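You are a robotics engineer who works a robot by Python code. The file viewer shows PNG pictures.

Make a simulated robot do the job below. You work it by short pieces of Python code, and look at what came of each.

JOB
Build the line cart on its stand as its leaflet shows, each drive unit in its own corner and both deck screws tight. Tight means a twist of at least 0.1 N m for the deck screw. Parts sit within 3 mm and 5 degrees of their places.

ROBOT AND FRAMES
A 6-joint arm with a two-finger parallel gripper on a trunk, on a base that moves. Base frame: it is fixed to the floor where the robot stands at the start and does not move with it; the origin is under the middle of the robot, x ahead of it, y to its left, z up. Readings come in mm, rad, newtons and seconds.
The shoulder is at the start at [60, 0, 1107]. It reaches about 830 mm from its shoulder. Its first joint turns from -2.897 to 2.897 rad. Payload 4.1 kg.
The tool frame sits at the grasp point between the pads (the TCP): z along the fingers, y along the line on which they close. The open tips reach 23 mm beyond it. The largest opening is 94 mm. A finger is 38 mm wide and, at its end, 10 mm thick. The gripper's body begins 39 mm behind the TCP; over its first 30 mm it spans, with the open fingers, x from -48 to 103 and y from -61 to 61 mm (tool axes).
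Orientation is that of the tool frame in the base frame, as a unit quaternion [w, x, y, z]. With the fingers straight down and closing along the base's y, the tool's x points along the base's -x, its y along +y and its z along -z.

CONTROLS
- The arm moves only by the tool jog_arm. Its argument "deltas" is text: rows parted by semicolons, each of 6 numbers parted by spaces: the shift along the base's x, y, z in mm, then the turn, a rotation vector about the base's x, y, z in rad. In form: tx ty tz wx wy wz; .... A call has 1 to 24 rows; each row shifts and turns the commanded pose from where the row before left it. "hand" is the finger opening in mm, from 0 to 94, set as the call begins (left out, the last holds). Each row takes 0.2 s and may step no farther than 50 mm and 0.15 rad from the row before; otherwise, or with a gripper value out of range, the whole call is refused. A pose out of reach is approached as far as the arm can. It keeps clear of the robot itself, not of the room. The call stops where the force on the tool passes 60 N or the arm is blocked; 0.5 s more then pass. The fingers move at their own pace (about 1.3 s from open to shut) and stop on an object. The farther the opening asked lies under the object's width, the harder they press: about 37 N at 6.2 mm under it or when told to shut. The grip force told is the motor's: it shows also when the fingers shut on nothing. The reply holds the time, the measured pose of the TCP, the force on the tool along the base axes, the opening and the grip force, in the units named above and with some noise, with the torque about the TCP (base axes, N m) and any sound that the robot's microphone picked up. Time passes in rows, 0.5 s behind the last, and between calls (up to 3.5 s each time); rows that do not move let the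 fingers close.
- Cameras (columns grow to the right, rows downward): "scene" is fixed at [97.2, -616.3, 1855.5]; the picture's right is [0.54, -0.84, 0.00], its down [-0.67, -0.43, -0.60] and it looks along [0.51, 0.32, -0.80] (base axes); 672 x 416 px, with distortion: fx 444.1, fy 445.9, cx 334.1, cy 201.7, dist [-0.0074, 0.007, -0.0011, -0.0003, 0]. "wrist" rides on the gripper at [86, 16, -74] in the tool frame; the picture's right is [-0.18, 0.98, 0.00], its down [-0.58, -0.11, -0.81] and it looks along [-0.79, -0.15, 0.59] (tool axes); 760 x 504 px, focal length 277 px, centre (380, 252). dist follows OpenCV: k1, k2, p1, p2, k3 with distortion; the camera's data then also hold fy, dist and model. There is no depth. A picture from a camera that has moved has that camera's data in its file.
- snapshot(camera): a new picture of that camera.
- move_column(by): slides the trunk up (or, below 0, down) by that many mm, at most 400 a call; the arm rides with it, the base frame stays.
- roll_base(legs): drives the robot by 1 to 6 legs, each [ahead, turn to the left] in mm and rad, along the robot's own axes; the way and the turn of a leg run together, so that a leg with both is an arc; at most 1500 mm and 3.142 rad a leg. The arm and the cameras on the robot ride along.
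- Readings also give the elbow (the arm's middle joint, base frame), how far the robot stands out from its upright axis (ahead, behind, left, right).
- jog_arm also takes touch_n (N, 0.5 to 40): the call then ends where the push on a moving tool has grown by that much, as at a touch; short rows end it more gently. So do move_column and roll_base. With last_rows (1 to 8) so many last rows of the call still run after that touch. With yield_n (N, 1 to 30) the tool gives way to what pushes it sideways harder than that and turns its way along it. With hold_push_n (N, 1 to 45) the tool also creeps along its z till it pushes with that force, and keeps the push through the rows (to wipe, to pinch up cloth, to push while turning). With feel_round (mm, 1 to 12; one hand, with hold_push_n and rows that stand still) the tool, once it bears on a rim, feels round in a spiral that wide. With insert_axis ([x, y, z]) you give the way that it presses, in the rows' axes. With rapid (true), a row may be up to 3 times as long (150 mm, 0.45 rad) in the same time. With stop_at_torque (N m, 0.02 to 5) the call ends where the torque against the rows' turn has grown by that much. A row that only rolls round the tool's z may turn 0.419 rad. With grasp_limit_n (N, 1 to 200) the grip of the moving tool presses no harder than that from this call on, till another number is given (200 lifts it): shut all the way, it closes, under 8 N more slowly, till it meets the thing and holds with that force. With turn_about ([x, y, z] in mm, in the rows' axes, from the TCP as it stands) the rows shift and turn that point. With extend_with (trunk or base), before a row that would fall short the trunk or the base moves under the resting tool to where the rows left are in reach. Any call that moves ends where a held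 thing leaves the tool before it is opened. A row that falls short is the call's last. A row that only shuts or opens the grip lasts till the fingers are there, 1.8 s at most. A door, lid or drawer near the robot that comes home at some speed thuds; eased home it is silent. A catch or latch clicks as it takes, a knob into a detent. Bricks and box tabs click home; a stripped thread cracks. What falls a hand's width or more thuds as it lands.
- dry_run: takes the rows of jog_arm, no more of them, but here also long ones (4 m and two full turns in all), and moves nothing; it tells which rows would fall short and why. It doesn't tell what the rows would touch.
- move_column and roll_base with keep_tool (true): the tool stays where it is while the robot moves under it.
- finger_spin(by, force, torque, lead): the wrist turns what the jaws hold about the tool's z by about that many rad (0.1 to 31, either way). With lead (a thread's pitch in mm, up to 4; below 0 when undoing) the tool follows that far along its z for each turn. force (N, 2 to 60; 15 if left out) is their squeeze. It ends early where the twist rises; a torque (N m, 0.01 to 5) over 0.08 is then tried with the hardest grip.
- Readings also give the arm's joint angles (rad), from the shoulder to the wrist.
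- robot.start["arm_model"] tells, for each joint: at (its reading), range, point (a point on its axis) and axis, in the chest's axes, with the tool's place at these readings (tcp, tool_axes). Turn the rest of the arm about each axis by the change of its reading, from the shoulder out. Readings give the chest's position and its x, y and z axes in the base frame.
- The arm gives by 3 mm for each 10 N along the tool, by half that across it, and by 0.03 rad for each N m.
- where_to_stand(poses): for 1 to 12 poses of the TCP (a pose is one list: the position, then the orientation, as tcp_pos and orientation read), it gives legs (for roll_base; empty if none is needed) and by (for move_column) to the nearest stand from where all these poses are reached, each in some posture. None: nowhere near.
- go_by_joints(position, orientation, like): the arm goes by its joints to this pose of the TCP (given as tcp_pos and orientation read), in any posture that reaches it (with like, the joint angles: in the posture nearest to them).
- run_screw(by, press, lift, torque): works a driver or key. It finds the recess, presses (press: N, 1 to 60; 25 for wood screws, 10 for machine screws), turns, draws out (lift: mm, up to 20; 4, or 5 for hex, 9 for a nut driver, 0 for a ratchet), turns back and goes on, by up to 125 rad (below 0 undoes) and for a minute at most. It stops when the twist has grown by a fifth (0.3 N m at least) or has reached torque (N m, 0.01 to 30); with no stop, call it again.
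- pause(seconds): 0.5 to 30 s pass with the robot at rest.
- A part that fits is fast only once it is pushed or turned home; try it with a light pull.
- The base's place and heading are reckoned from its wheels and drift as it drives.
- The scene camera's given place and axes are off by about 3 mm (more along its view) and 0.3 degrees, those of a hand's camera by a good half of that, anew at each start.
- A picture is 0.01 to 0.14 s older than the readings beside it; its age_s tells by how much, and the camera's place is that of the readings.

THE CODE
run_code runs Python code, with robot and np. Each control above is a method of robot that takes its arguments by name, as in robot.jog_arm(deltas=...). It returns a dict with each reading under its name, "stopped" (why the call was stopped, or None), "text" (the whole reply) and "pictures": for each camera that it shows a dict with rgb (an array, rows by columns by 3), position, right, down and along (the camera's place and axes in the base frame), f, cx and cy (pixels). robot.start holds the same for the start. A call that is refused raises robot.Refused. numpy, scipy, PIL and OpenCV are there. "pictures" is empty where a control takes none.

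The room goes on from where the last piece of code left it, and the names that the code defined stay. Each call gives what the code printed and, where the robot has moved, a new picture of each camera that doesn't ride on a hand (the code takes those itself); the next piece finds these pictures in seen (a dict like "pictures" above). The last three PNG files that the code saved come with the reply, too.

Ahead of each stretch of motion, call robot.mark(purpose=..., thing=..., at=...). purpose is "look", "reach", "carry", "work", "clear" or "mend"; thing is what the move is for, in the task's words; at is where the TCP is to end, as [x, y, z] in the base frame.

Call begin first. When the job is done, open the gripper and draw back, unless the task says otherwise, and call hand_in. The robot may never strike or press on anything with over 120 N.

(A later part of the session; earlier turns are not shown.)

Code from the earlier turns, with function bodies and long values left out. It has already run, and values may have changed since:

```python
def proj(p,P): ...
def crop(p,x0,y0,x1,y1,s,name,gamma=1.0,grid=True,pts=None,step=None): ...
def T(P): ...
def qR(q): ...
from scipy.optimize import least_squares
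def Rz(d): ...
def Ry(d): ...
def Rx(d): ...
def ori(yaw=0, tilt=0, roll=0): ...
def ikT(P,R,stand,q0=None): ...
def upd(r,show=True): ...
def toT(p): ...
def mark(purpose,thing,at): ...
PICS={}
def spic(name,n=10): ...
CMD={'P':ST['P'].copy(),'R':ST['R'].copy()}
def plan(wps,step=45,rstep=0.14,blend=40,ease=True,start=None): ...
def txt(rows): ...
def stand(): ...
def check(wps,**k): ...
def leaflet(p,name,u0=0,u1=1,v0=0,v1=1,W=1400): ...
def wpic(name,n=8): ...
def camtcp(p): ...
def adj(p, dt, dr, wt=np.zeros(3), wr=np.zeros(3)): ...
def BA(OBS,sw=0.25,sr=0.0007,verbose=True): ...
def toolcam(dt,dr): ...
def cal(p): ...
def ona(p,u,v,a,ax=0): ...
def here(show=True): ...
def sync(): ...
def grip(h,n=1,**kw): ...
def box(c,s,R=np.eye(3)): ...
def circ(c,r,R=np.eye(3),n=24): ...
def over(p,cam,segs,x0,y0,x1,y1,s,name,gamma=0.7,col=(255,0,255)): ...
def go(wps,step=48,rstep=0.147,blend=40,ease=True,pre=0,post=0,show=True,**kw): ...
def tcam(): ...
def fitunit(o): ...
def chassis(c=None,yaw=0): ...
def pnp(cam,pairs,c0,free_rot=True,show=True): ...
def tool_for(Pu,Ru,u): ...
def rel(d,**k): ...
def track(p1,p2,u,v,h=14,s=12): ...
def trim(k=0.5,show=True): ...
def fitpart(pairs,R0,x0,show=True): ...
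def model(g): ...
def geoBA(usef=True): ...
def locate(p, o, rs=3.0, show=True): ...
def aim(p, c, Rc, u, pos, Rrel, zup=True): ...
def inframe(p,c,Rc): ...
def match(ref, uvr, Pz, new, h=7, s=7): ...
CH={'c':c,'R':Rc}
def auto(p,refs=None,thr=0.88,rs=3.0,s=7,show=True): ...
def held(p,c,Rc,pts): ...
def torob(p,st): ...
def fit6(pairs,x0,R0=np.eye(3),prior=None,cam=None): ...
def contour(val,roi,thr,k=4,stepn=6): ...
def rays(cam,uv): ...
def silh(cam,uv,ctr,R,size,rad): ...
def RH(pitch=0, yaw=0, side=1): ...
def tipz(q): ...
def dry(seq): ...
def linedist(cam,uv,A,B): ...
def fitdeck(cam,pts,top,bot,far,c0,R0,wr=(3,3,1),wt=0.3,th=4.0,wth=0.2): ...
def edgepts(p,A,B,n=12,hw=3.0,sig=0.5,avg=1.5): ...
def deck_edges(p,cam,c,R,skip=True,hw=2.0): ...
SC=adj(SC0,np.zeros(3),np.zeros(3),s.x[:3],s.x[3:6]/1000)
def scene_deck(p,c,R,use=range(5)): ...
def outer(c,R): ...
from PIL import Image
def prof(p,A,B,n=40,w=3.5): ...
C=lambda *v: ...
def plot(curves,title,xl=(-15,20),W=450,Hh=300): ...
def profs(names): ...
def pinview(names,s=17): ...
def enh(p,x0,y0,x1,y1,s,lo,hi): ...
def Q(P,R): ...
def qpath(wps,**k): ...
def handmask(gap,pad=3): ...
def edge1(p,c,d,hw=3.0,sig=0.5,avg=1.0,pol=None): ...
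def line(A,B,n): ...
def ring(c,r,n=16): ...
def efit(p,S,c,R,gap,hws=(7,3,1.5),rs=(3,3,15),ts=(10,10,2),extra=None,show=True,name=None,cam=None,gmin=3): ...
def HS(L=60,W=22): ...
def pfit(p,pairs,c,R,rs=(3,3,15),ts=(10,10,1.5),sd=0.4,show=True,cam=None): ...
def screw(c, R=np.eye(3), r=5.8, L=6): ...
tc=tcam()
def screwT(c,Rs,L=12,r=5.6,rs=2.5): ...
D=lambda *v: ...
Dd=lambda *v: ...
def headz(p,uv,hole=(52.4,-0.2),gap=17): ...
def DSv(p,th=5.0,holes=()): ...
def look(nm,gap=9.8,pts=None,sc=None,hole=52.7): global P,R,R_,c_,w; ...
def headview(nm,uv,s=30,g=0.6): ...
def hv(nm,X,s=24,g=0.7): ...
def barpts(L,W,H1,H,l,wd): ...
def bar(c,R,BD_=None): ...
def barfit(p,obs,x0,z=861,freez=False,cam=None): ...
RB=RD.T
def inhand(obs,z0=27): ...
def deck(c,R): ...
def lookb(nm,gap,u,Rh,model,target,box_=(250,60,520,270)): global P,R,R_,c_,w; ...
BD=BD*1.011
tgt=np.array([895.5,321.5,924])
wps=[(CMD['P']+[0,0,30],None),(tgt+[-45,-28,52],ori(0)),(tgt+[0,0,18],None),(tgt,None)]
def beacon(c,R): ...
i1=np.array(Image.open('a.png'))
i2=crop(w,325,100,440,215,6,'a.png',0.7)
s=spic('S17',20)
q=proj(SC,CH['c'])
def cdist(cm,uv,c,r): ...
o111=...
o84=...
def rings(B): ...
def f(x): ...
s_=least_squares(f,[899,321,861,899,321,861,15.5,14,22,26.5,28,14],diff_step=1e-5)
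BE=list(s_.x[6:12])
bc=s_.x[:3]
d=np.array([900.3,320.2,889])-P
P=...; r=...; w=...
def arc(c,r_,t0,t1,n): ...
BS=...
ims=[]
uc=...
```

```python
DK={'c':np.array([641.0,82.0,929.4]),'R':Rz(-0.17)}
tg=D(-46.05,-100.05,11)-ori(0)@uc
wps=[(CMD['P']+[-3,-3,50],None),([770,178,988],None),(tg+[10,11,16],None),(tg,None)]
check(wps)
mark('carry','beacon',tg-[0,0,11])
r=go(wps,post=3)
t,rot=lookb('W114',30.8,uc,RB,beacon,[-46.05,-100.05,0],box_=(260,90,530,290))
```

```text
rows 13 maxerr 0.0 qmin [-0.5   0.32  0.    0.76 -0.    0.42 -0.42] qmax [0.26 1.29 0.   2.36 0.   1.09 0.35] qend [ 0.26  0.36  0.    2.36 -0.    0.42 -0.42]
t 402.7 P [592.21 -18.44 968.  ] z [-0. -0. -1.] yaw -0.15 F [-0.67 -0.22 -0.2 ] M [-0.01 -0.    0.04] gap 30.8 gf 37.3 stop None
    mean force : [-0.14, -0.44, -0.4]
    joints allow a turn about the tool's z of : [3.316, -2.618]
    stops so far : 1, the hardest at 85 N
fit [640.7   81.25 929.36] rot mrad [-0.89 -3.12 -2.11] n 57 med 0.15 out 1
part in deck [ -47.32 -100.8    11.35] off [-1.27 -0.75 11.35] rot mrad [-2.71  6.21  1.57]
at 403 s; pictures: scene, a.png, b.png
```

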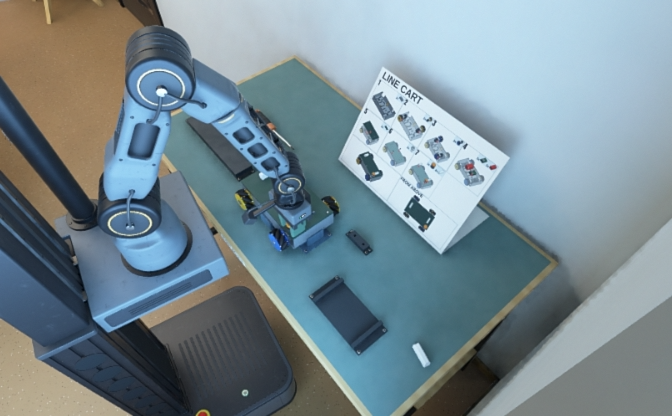

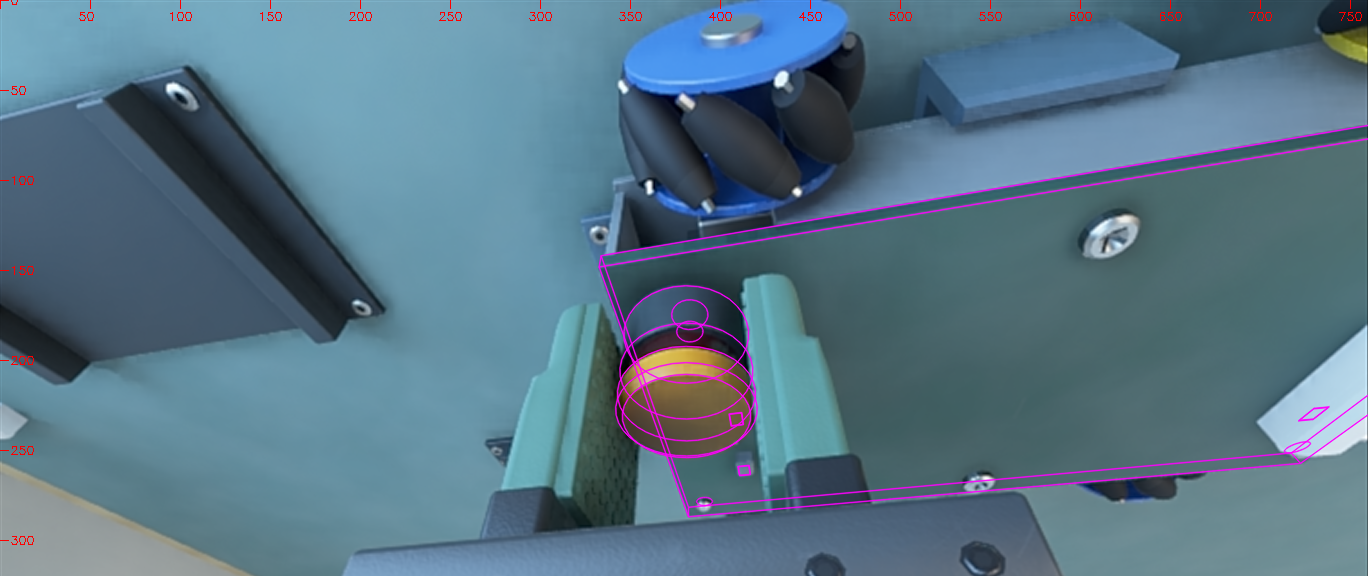

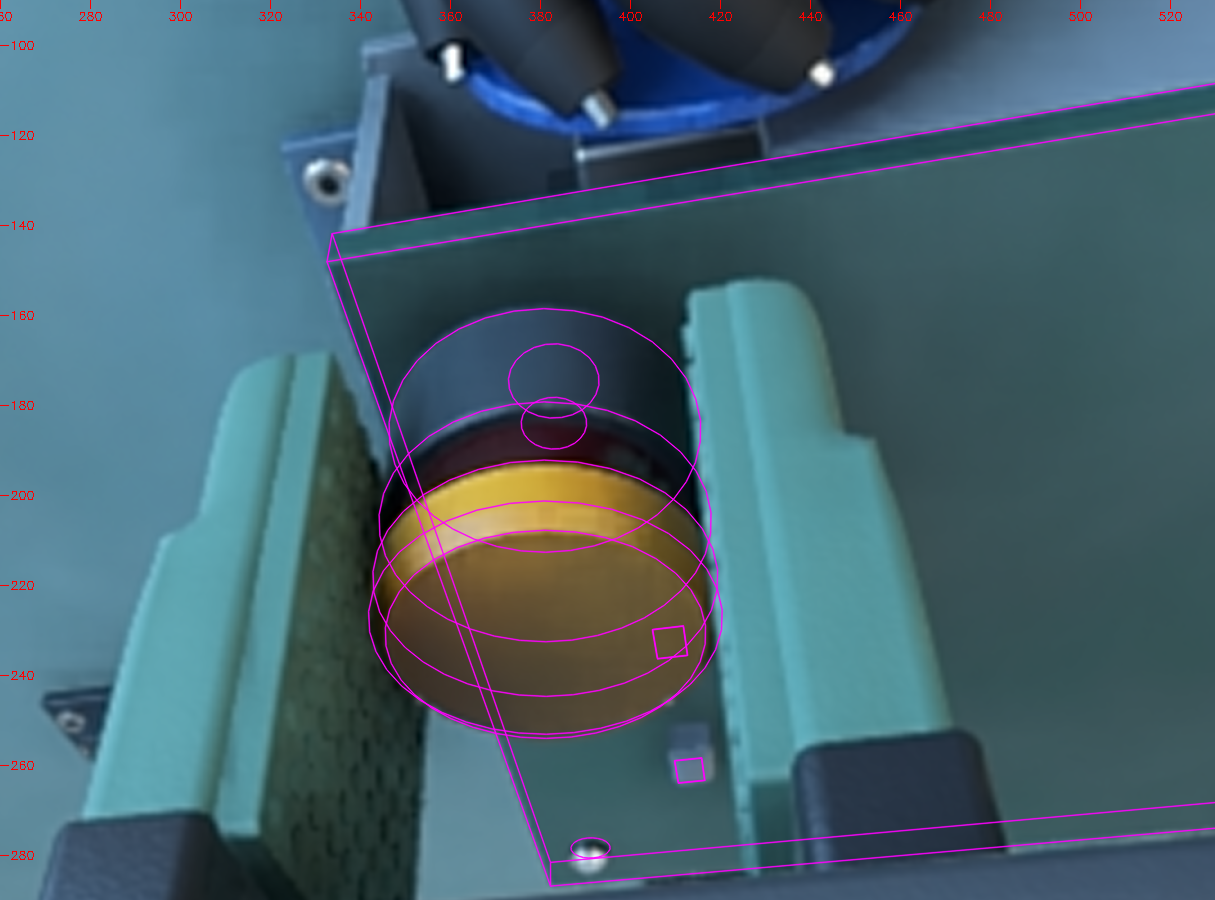

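```python
mark('carry','beacon',CMD['P']+[0.8,0.7,-11])
r=go([(CMD['P']+[0.8,0.7,-2.6],None)],step=1.5,ease=False,post=1)
t,rot=lookb('W115',30.8,uc,RB,beacon,[-46.05,-100.05,0],box_=(260,90,530,290))
off=t-[-46.05,-100.05,0]
if np.linalg.norm(off[:2])<1.0:
    mark('work','beacon',CMD['P']+[0,0,-t[2]])
    r=upd(robot.jog_arm(deltas=txt([np.zeros(6)]*3),hold_push_n=20,feel_round=2));sync()
    t,rot=lookb('W116',30.8,uc,RB,beacon,[-46.05,-100.05,0],box_=(260,90,530,290))
```

```text
t 403.4 P [595.87 -19.66 964.6 ] z [-0. -0. -1.] yaw -0.15 F [-1.05 -0.34 -0.1 ] M [ 0.01  0.   -0.01] gap 30.8 gf 37.0 stop None
    joints allow a turn about the tool's z of : [3.316, -2.618]
    stops so far : 1, the hardest at 85 N
fit [640.61  82.23 929.72] rot mrad [-0.74 -1.42 -2.87] n 56 med 0.1 out 1
part in deck [ -44.28 -100.2     8.61] off [ 1.77 -0.15  8.61] rot mrad [-3.75  5.94  0.57]
at 403 s; pictures: scene, a.png, b.png
```

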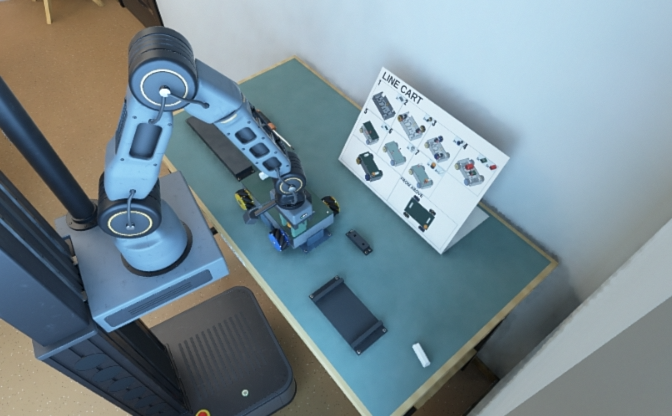

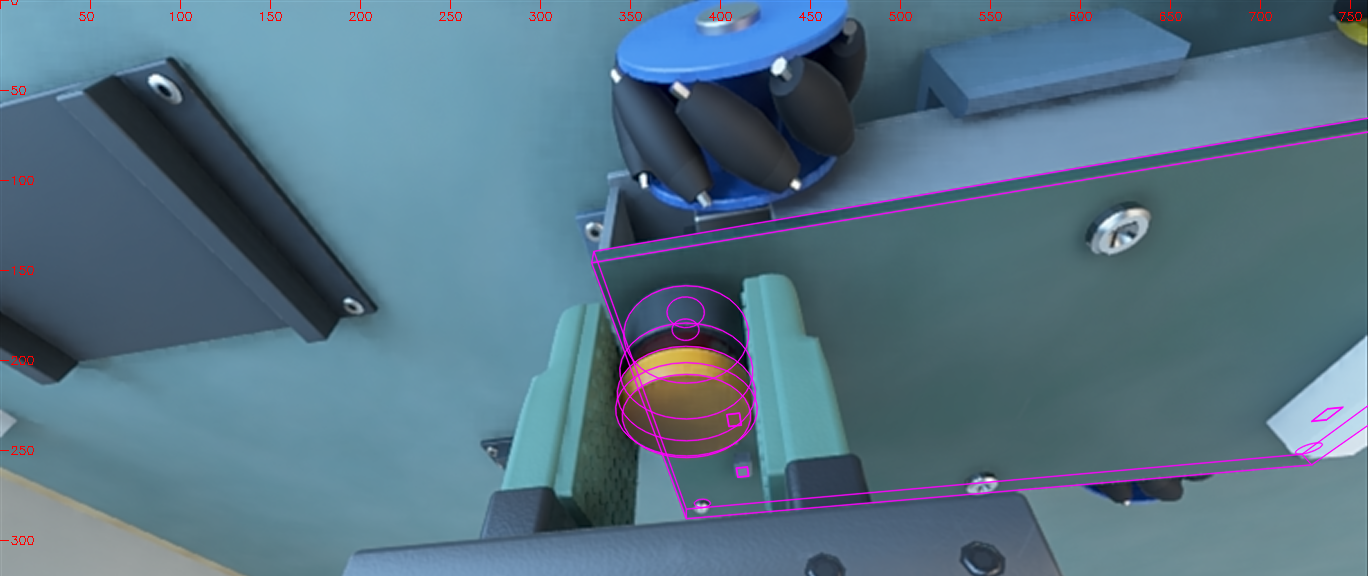

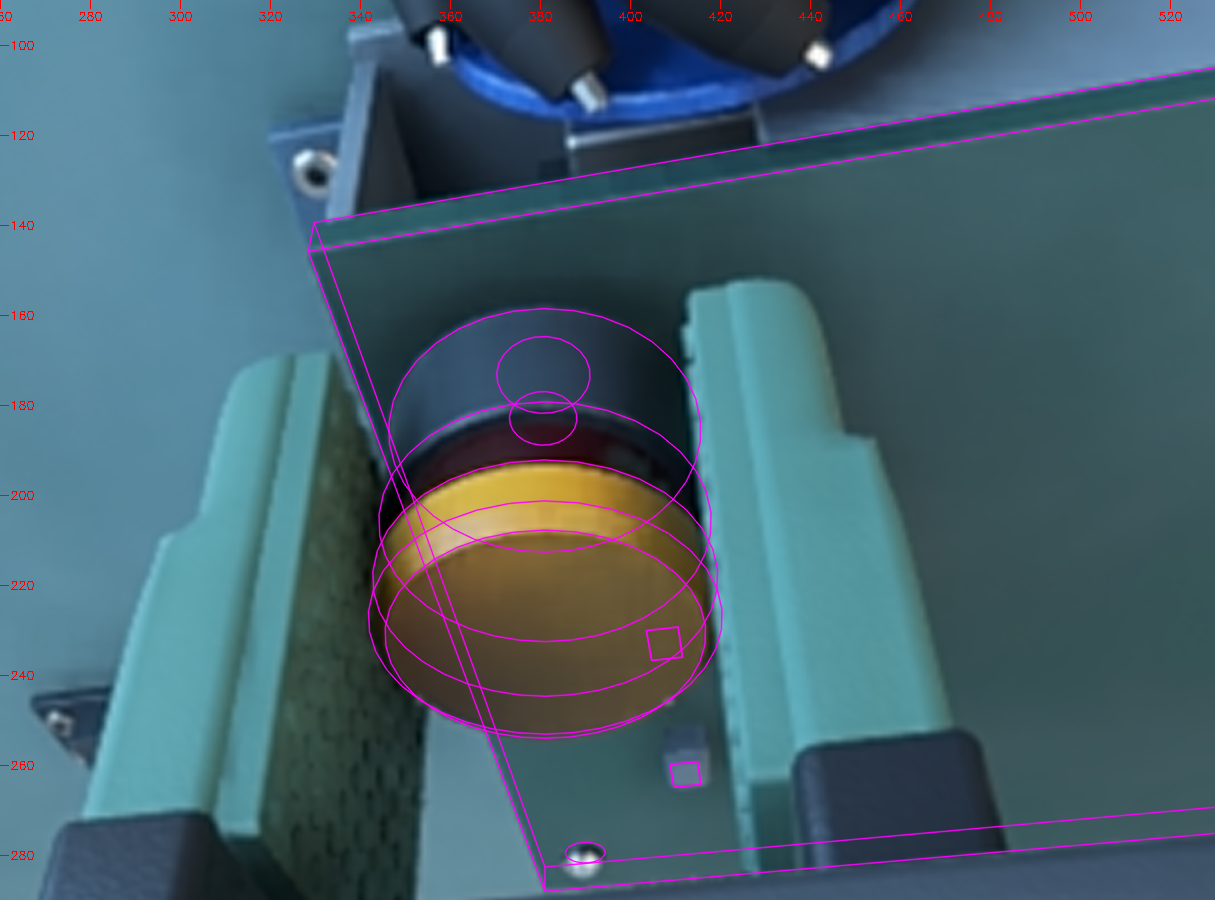

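```python
mark('carry','beacon',CMD['P']+[-1.8,0.1,-8.6])
r=go([(CMD['P']+[-1.8,0.1,-0.9],None)],step=2.5,ease=False,post=1)
t,rot=lookb('W116',30.8,uc,RB,beacon,[-46.05,-100.05,0],box_=(260,90,530,290))
off=t-[-46.05,-100.05,0]
if np.linalg.norm(off[:2])<1.3:
    mark('work','beacon',CMD['P']+[0,0,-t[2]])
    r=upd(robot.jog_arm(deltas=txt([np.zeros(6)]*3),hold_push_n=20,feel_round=2));sync()
    t,rot=lookb('W117',30.8,uc,RB,beacon,[-46.05,-100.05,0],box_=(260,90,530,290))
```

```text
t 403.9 P [592.85 -17.18 964.2 ] z [-0. -0. -1.] yaw -0.15 F [ 0.54 -0.35  0.4 ] M [-0.01  0.01 -0.01] gap 30.8 gf 37.0 stop None
    joints allow a turn about the tool's z of : [3.316, -2.618]
    stops so far : 1, the hardest at 85 N
fit [640.3   82.75 930.54] rot mrad [ 0.21 -0.85 -2.63] n 56 med 0.1 out 3
part in deck [ -46.26 -100.02    7.2 ] off [-0.21  0.03  7.2 ] rot mrad [-2.77  3.38  0.7 ]
t 406.0 P [593.57 -18.42 958.4 ] z [-0.  0. -1.] yaw -0.04 F [-1.25  2.54  1.2 ] M [-0.01 -0.   -0.01] gap 30.8 gf 37.5 stop stopped in row 3: it sank and bears again, or is held from two sides; the commanded pose is now the measured one
    mean force : [-0.14, 0.24, 6.25]
    joints allow a turn about the tool's z of : [3.316, -2.618]
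    the tool went since the first touch : [-0.1, -0.2, -0.7]
    heard : snap
    stops so far : 1, the hardest at 85 N
    stopped in row 3 : it sank and bears again, or is held from two sides; the commanded pose is now the measured one
fit [640.34  82.06 930.01] rot mrad [-0.09  1.46 -3.33] n 51 med 0.14 out 3
part in deck [ -45.24 -100.45   -0.23] off [ 0.81 -0.4  -0.23] rot mrad [ 0.54 -0.29  2.89]
at 406 s; pictures: scene, a.png, b.png
```

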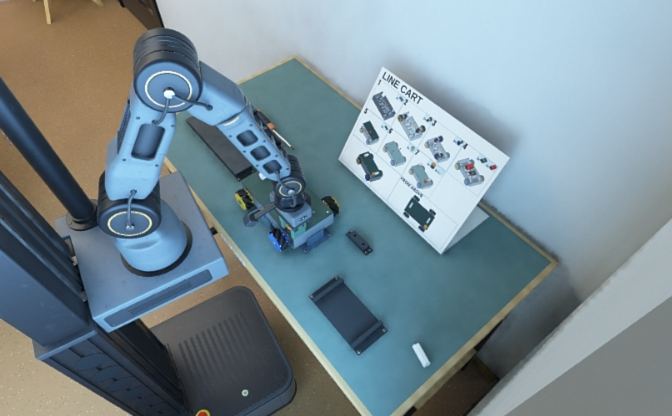

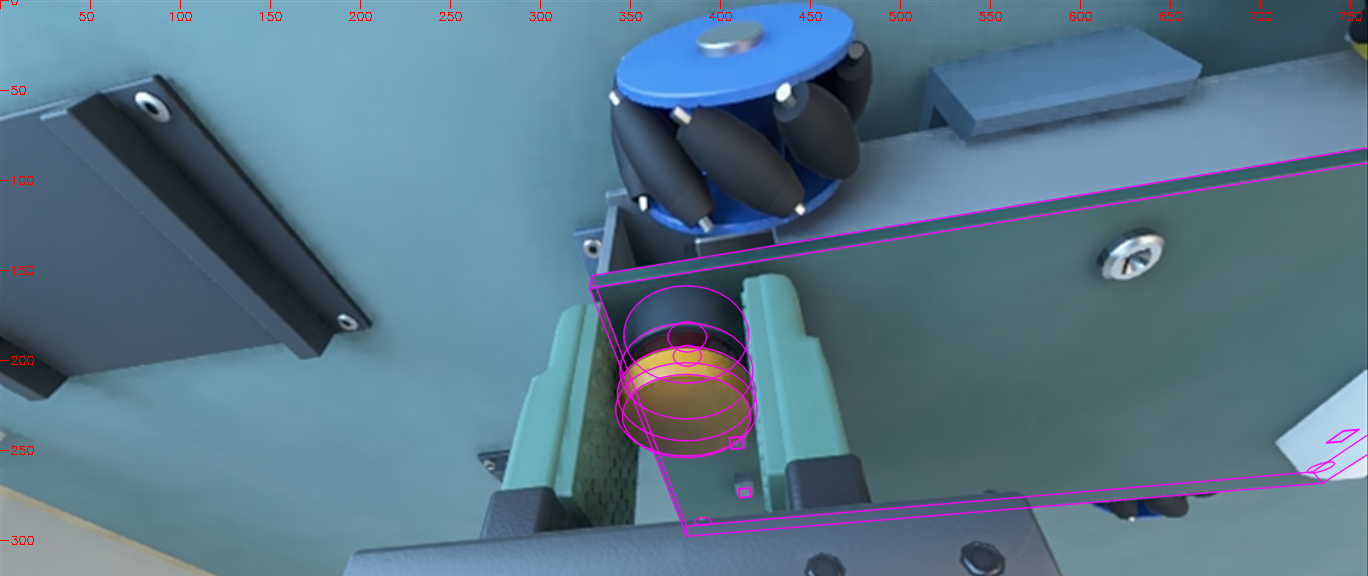

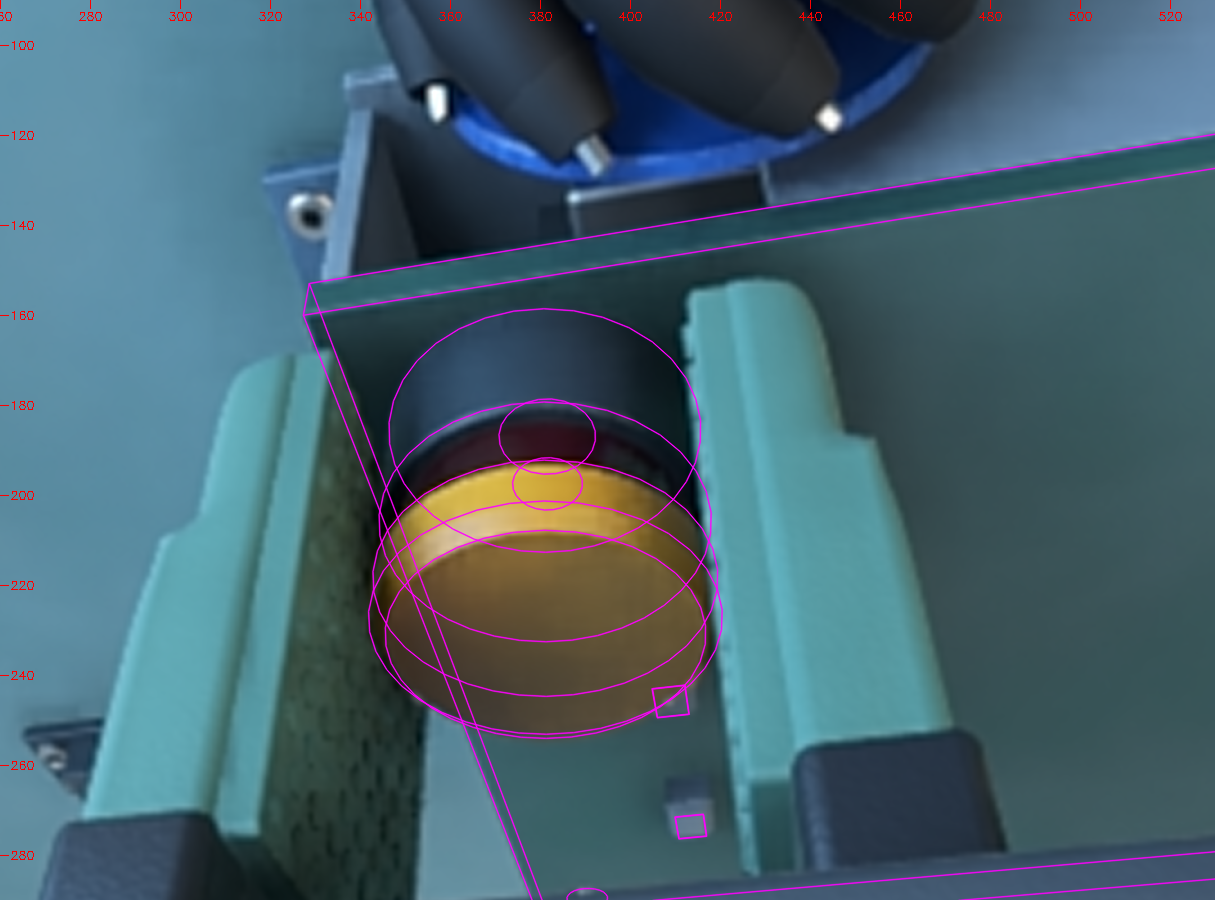

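```python
mark('work','beacon',CMD['P']+[0,0,1.7])
r=go([(CMD['P']+[-0.2,0.3,1.7],None)],step=1.0,ease=False,post=3)
t2,rot=lookb('W118',30.8,uc,RB,beacon,[-46.05,-100.05,0],box_=(260,90,530,290))
if r['mean force'][2]<-1.6 and t2[2]-t[2]<0.7:
    tgt=np.array([640,-427,918.])
    wps=[(CMD['P']+[0,0,40],None),(tgt+[-5,40,55],ori(-100)),(tgt+[0,0,15],ori(-104.5)),(tgt,None)]
    if check(wps)<1:
        mark('reach','right light bar',[640,-427,888])
        r=go([wps[0]],step=22,ease=False,pre=2,hand=40) if False else go(wps,pre=2,post=2,blend=16,hand=39)
        w=wpic('W119',16);P,R=camtcp(w);print(P)
        over(w,cal(w),bar(np.array([640,-427,861]),Rz(-104.5)),0,0,760,320,1.8,'a.png',1.0)
        crop(w,340,85,430,215,8,'b.png',1.6)
```

```text
t 407.1 P [593.48 -18.45 958.4 ] z [-0. -0. -1.] yaw -0.15 F [-1.39  0.7  -7.  ] M [-0.    0.01  0.  ] gap 30.8 gf 37.3 stop None
    mean force : [0.28, 0.1, -6.34]
    joints allow a turn about the tool's z of : [3.316, -2.618]
    stops so far : 1, the hardest at 85 N
fit [640.32  82.08 929.98] rot mrad [-0.04  1.44 -3.41] n 51 med 0.14 out 3
part in deck [ -45.25 -100.45   -0.21] off [ 0.8  -0.4  -0.21] rot mrad [ 0.14 -1.18  2.81]
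rows 17 maxerr 0.0 qmin [ 0.26  0.28  0.    0.71 -0.    0.46 -0.42] qmax [0.86 1.3  0.   2.37 0.   1.14 0.81] qend [0.86 1.3  0.   0.71 0.   1.13 0.81]
t 412.1 P [ 640.59 -426.68  917.3 ] z [-0.  0. -1.] yaw -104.62 F [ 0.28 -0.22 -0.3 ] M [0.01 0.03 0.01] gap 38.9 gf 0.1 stop None
    mean force : [-0.8, -0.31, 0.14]
    joints allow a turn about the tool's z of : [2.094, -3.665]
    stops so far : 1, the hardest at 85 N
[ 642.29 -426.99  916.41]
at 412 s; pictures: scene, a.png, b.png
```

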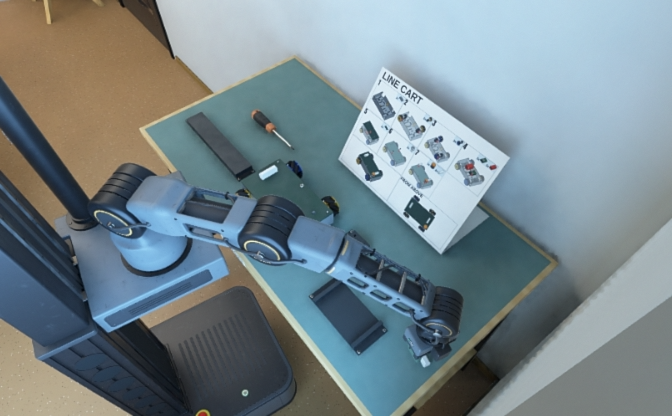

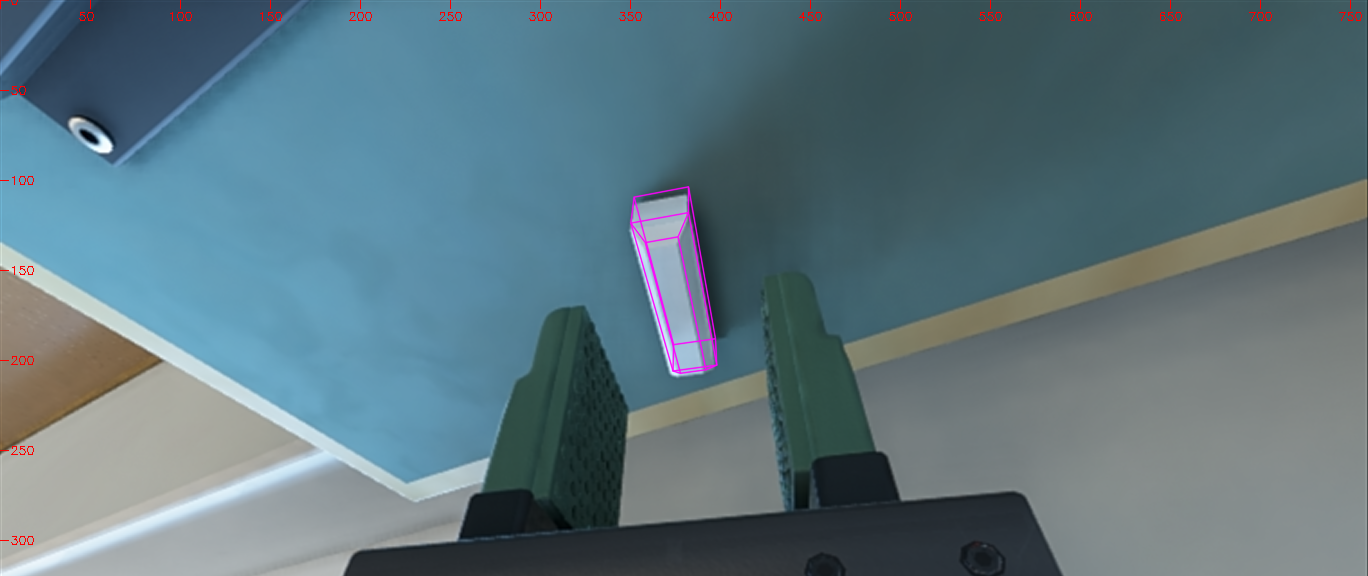

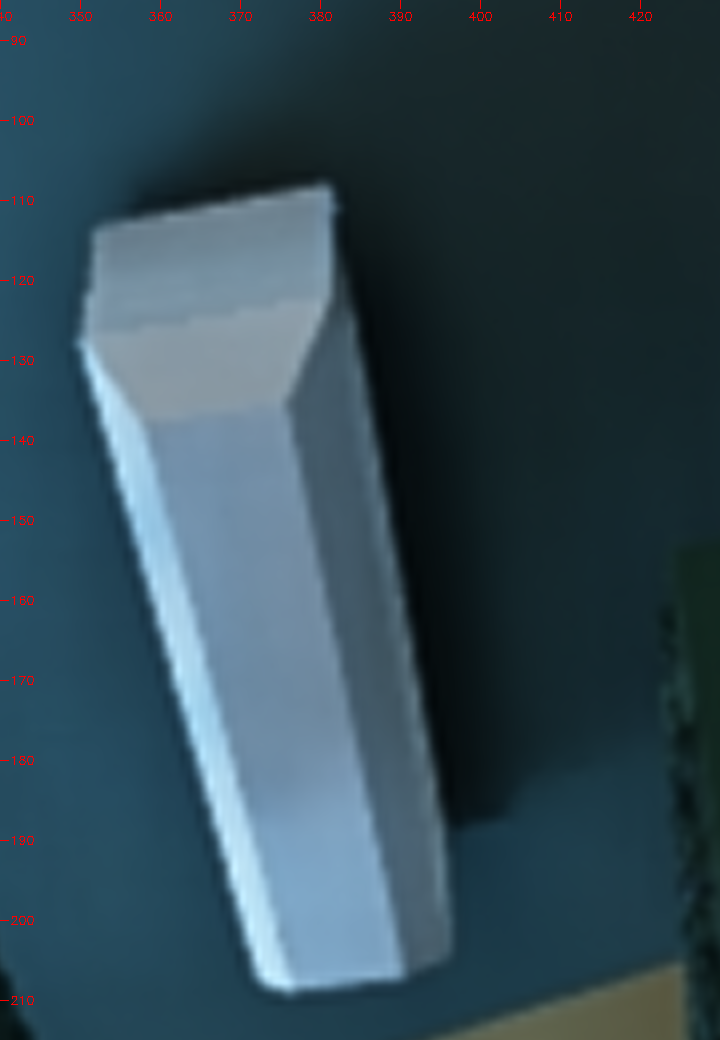

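```python
obs={(-1,-1,2):(358,138.2),(-1,1,2):(376,135.2),(1,-1,1):(371.6,207.6),(1,1,1):(396.7,204.4),(1,-1,2):(376.5,209.3),(1,1,2):(390.6,207.4),(-1,-1,0):(351.6,113.2),(-1,1,0):(381.3,107.6),(-1,-1,1):(349.8,127.6),(-1,1,1):(381.7,122)}
b2c,b2y=barfit(w,obs,[640,-428,-104.5],freez=True)
d=b2c+[0,0,27.0]-P;print(d)
yaw=np.degrees(np.arctan2(-R[0,1],R[1,1]))
mark('reach','right light bar',CMD['P']+d)
Rg=Rz(b2y-yaw)@CMD['R']
r=go([(CMD['P']+d*[1,1,0.4],Rg),(CMD['P']+d,None)],step=13,blend=4,ease=False,post=1,hand=26)
w=wpic('W120',16);P,R=camtcp(w);print(P)
if abs(T(r['contact_force'])[2])<3:
    r=grip(0,1)
    w=wpic('W121',16);P,R=camtcp(w);print(P)
Image.fromarray(np.hstack([crop(PICS[nm],335,115,425,255,7,'b.png',1.4) for nm in('W121','W106')])).save('b.png')
```

```text
bar [ 638.61 -428.67 -105.07   -0.5 ] [-0.2 -0.  -0.3  0.1  0.7  0.2 -0.4  0.4 -0.  -0.2 -0.1 -0.1  0.2 -0.2  0.2  0.1  0.2 -0.2 -0.2  0. ]
[ -3.68  -1.68 -28.91]
t 413.2 P [ 636.4  -429.64  889.3 ] z [-0. -0. -1.] yaw -104.62 F [0.63 0.31 0.2 ] M [0. 0. 0.] gap 25.8 gf 0.1 stop None
    joints allow a turn about the tool's z of : [2.094, -3.665]
    stops so far : 1, the hardest at 85 N
[ 637.08 -427.5   889.58]
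t 414.0 P [ 636.46 -429.83  889.1 ] z [-0.  0. -1.] yaw -105.23 F [ 0.09 -0.29  0.4 ] M [-0.03 -0.01 -0.01] gap 13.6 gf 36.9 stop None
    mean force : [-0.08, -0.49, 0.01]
    joints allow a turn about the tool's z of : [2.094, -3.665]
    stops so far : 1, the hardest at 85 N
[ 636.62 -427.87  890.05]
at 414 s; pictures: scene, b.png
```

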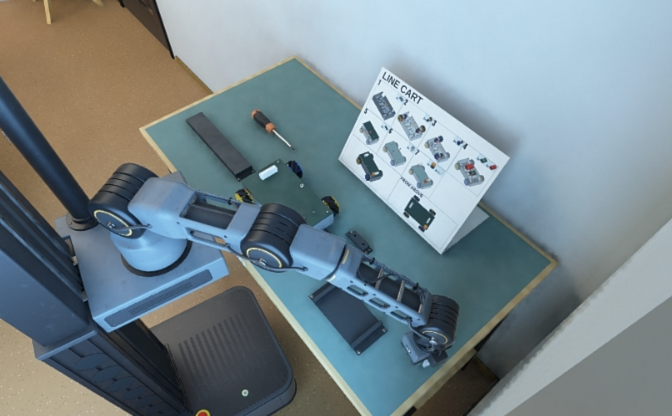

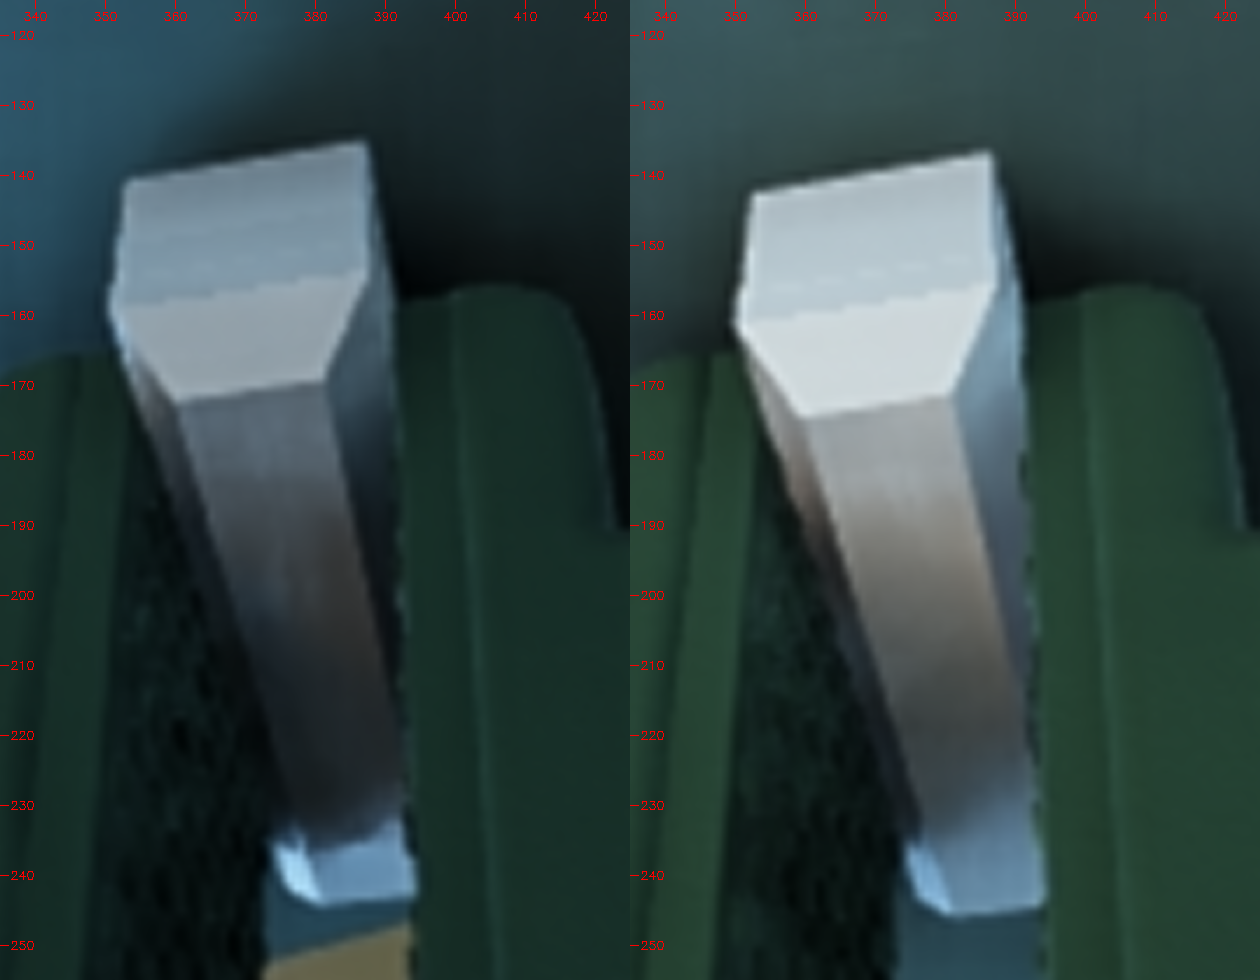

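```python
ub1,_=inhand({(-1,-1,0):(352.2,142.2),(-1,1,0):(386.7,136.2),(-1,-1,1):(350,161.3),(-1,1,1):(387.5,155.3),(-1,-1,2):(359.7,174.8),(-1,1,2):(380.6,171.4),(1,-1,2):(380.5,246),(1,-1,1):(375.8,243)},27.6)
ub,Rb=inhand({(-1,-1,0):(352.7,140.6),(-1,1,0):(387.3,134.7),(-1,-1,1):(350.4,159.2),(-1,1,1):(388,153.4),(-1,-1,2):(360.3,172.6),(-1,1,2):(381.2,169.2),(1,-1,2):(380.4,244.5),(1,-1,1):(375.6,241.6)},28.5)
DK={'c':np.array([640.6,82.2,929.6]),'R':Rz(-0.19)}
Ri=ori(-0.1)
tg=D(7.9,-91.4,10)-Ri@ub
wps=[(CMD['P']+[0,3,50],None),([648,-230,985],ori(-55)),(tg+[0,-14,15],Ri),(tg,None)]
check(wps)
mark('carry','right light bar',tg-[0,0,10])
r=go(wps,post=4)
t,rot=lookb('W122',13.5,ub,Rb,bar,[7.9,-91.4,0]);print(P,CMD['P'],r['joint angles'])
```

```text
in hand [-0.08 -0.26 27.41  0.51  0.41  1.95] [-0.2  0.1  0.3  0.2 -0.   0.2  0.   0.2 -0.3 -0.4  0.1 -0.2  0.2 -0.1  0.   0. ]
in hand [ 0.05 -0.15 28.27  0.67 -2.04  5.88] [-0.2 -0.1  0.1  0.   0.2  0.2 -0.   0.2 -0.4 -0.2 -0.   0.   0.3 -0.2  0.2 -0. ]
rows 16 maxerr 0.0 qmin [ 0.18  0.42  0.    0.72 -0.    0.5  -0.36] qmax [0.86 1.31 0.   2.2  0.   1.11 0.81] qend [ 0.18  0.45  0.    2.2  -0.    0.5  -0.33]
t 418.1 P [647.95  -7.43 966.7 ] z [-0. -0. -1.] yaw 0.09 F [-0.38  0.82 -0.2 ] M [ 0.01 -0.01  0.02] gap 13.6 gf 37.4 stop None
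    mean force : [0.06, -0.06, -0.24]
    joints allow a turn about the tool's z of : [3.316, -2.618]
    stops so far : 1, the hardest at 85 N
fit [641.16  82.2  929.63] rot mrad [ 1.19  0.28 -8.92] n 37 med 0.2 out 6
part in deck [  8.38 -89.69   9.92] off [0.48 1.71 9.92] rot mrad [-1.81 -0.08  5.11]
[648.86  -7.43 967.71] [648.25  -9.07 967.87] [0.171, 0.449, 0.0, 2.197, -0.005, 0.499, -0.325]
at 418 s; pictures: scene, a.png, b.png
```

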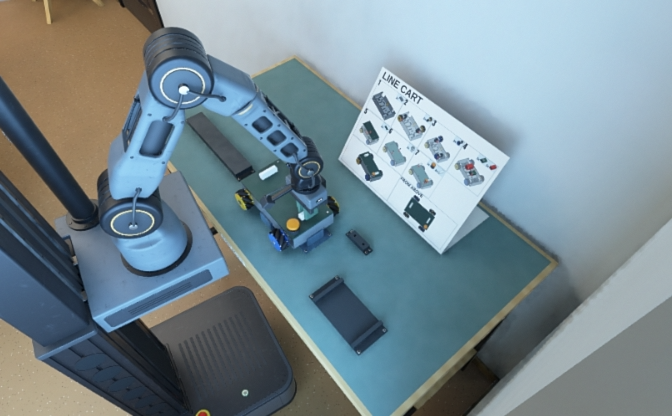

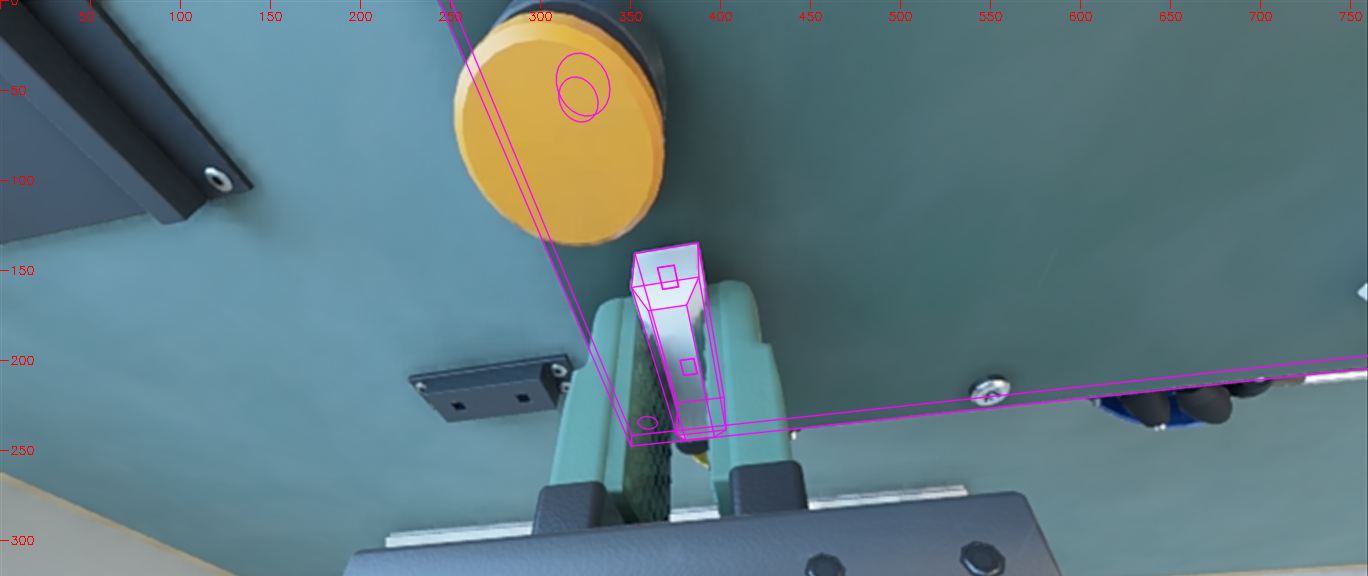

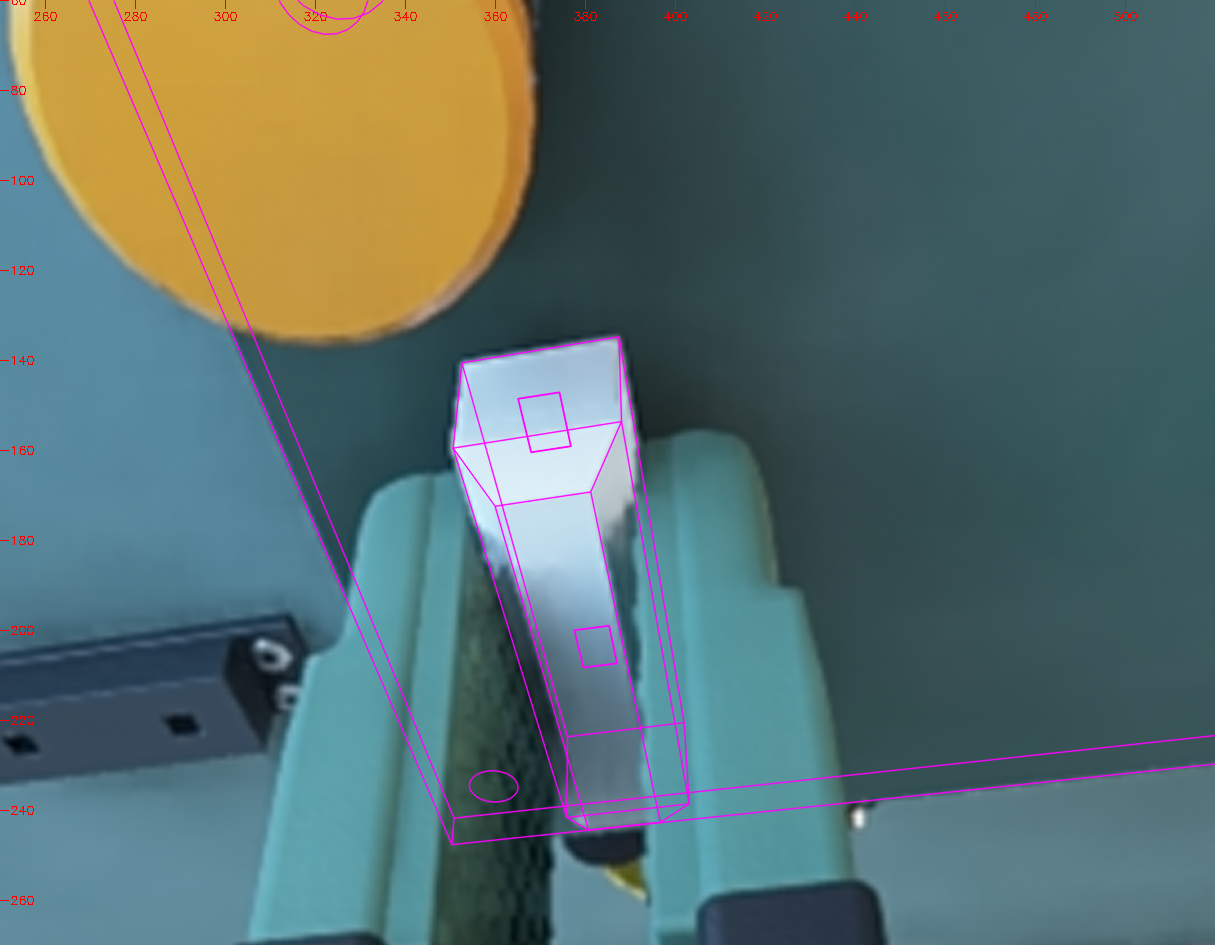

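```python
_DSv=DSv
def DSv(p,th=5.0,holes=()):
    c0=np.array([-45.45,-100.4,0])
    S=[s for s in _DSv(p,th,holes) if not(s[0][1]<-119 and -62<s[0][0]<-10)]
    return S+arc(c0+[0,0,BE[4]],BE[5],-50,10,10)+arc(c0+[0,0,BE[3]],BE[0],-150,-80,10)+arc(c0+[0,0,BE[2]],BE[0],90,190,12)
t,rot=lookb('W122',13.5,ub,Rb,bar,[7.9,-91.4,0])
mark('carry','right light bar',CMD['P']+[-0.3,-0.6,-10])
r=go([(CMD['P']+[-0.3,-0.7,-2.2],Rz(-0.2)@CMD['R'])],step=2.5,ease=False,post=2)
t,rot=lookb('W123',13.5,ub,Rb,bar,[7.9,-91.4,0])
```

```text
fit [640.97  82.25 929.97] rot mrad [ 2.6   2.27 -5.28] n 64 med 0.17 out 7
part in deck [  8.22 -89.76   9.72] off [0.32 1.64 9.72] rot mrad [-3.22 -2.07  1.48]
t 418.8 P [648.14  -8.   966.  ] z [-0. -0. -1.] yaw 0.09 F [1.84 0.81 0.1 ] M [-0.01 -0.01  0.03] gap 13.6 gf 37.5 stop None
    mean force : [0.48, -0.03, -0.4]
    joints allow a turn about the tool's z of : [3.316, -2.618]
    stops so far : 1, the hardest at 85 N
fit [641.13  82.83 929.84] rot mrad [ 1.47  4.35 -4.45] n 64 med 0.17 out 7
part in deck [  8.39 -91.19   7.57] off [0.49 0.21 7.57] rot mrad [-2.96 -1.71  0.52]
at 419 s; pictures: scene, a.png, b.png
```

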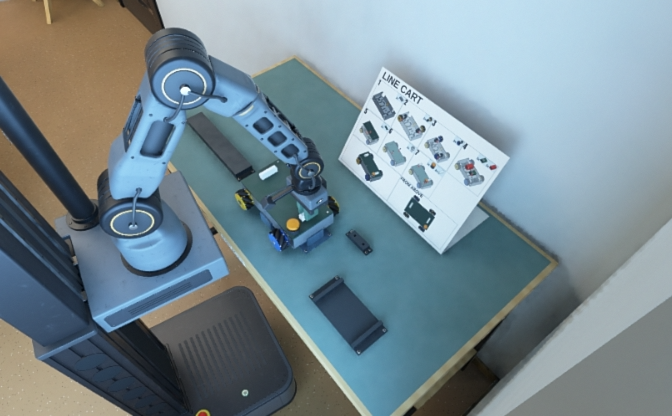

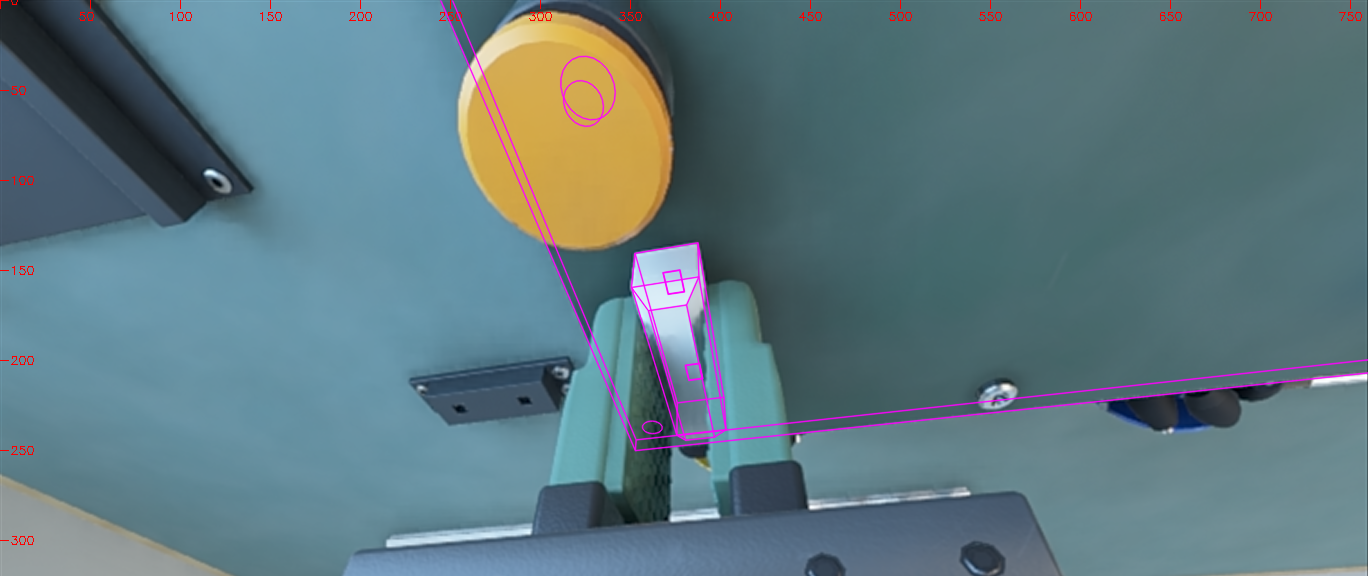

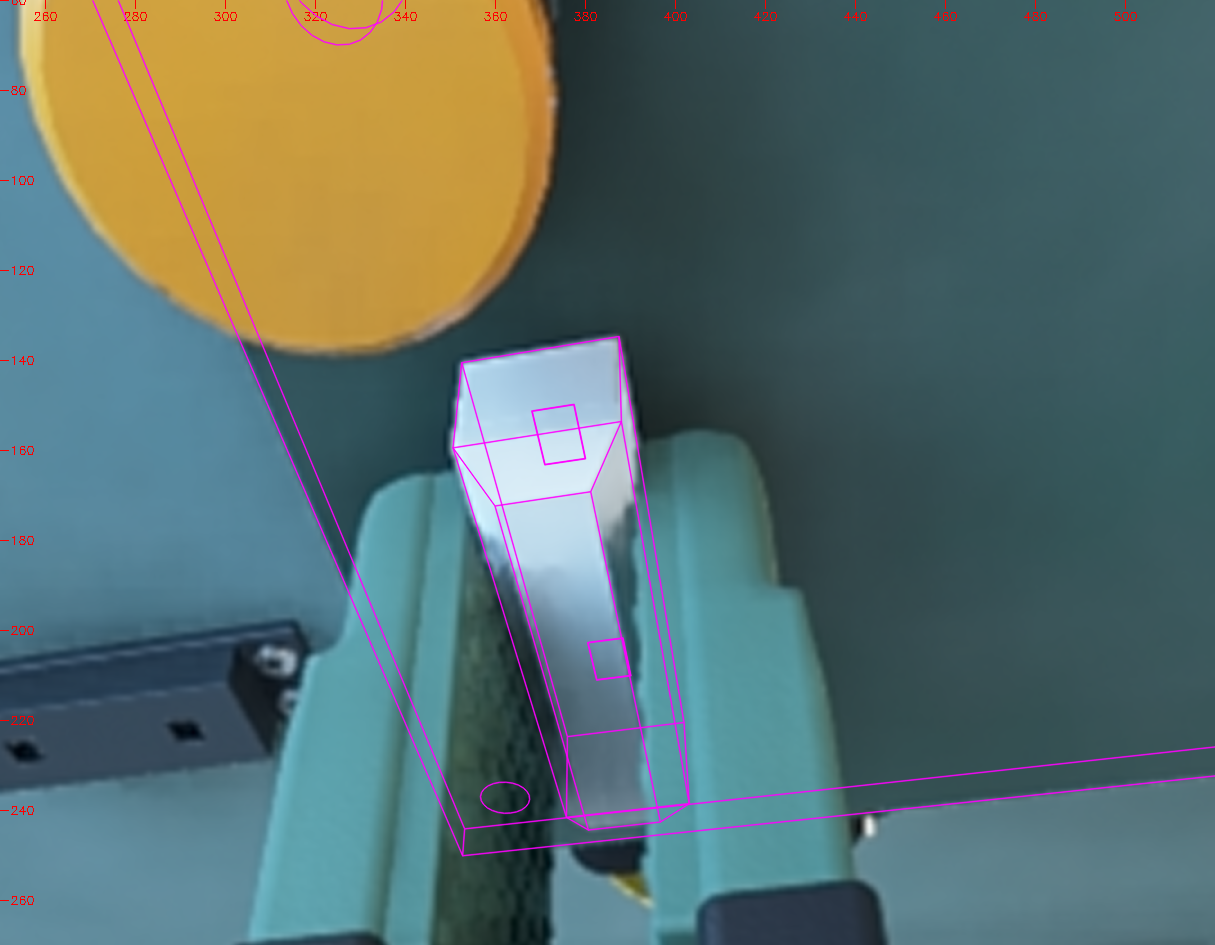

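```python
mark('carry','right light bar',CMD['P']+[-0.6,-0.2,-7.5])
r=go([(CMD['P']+[-0.6,-0.2,-0.8],None)],step=2.5,ease=False)
mark('work','right light bar',CMD['P']+[0,0,-6.8])
r=upd(robot.jog_arm(deltas=txt([np.zeros(6)]*3),hold_push_n=20,feel_round=2));sync()
t,rot=lookb('W124',13.5,ub,Rb,bar,[7.9,-91.4,0])
```

```text
t 419.3 P [647.5   -8.94 963.6 ] z [-0. -0. -1.] yaw 0.09 F [ 0.38 -0.51 -0.3 ] M [ 0.   -0.01 -0.01] gap 13.6 gf 37.1 stop None
    joints allow a turn about the tool's z of : [3.316, -2.618]
    stops so far : 1, the hardest at 85 N
t 421.8 P [649.34  -9.4  956.6 ] z [-0.01 -0.   -1.  ] yaw -0.02 F [-1.23  0.54  1.4 ] M [-0.04 -0.07  0.03] gap 13.6 gf 37.4 stop stopped in row 3: it sank and bears again, or is held from two sides; the commanded pose is now the measured one
    mean force : [0.34, -0.75, 6.03]
    joints allow a turn about the tool's z of : [3.316, -2.618]
    the tool went since the first touch : [0.2, -0.3, -0.8]
    heard : snap
    stops so far : 1, the hardest at 85 N
    stopped in row 3 : it sank and bears again, or is held from two sides; the commanded pose is now the measured one
fit [640.87  82.49 929.83] rot mrad [ 1.15  2.19 -3.18] n 64 med 0.19 out 5
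part in deck [  8.41 -91.32  -0.08] off [ 0.51  0.08 -0.08] rot mrad [-2.75  1.71 -2.11]
at 422 s; pictures: scene, a.png, b.png
```

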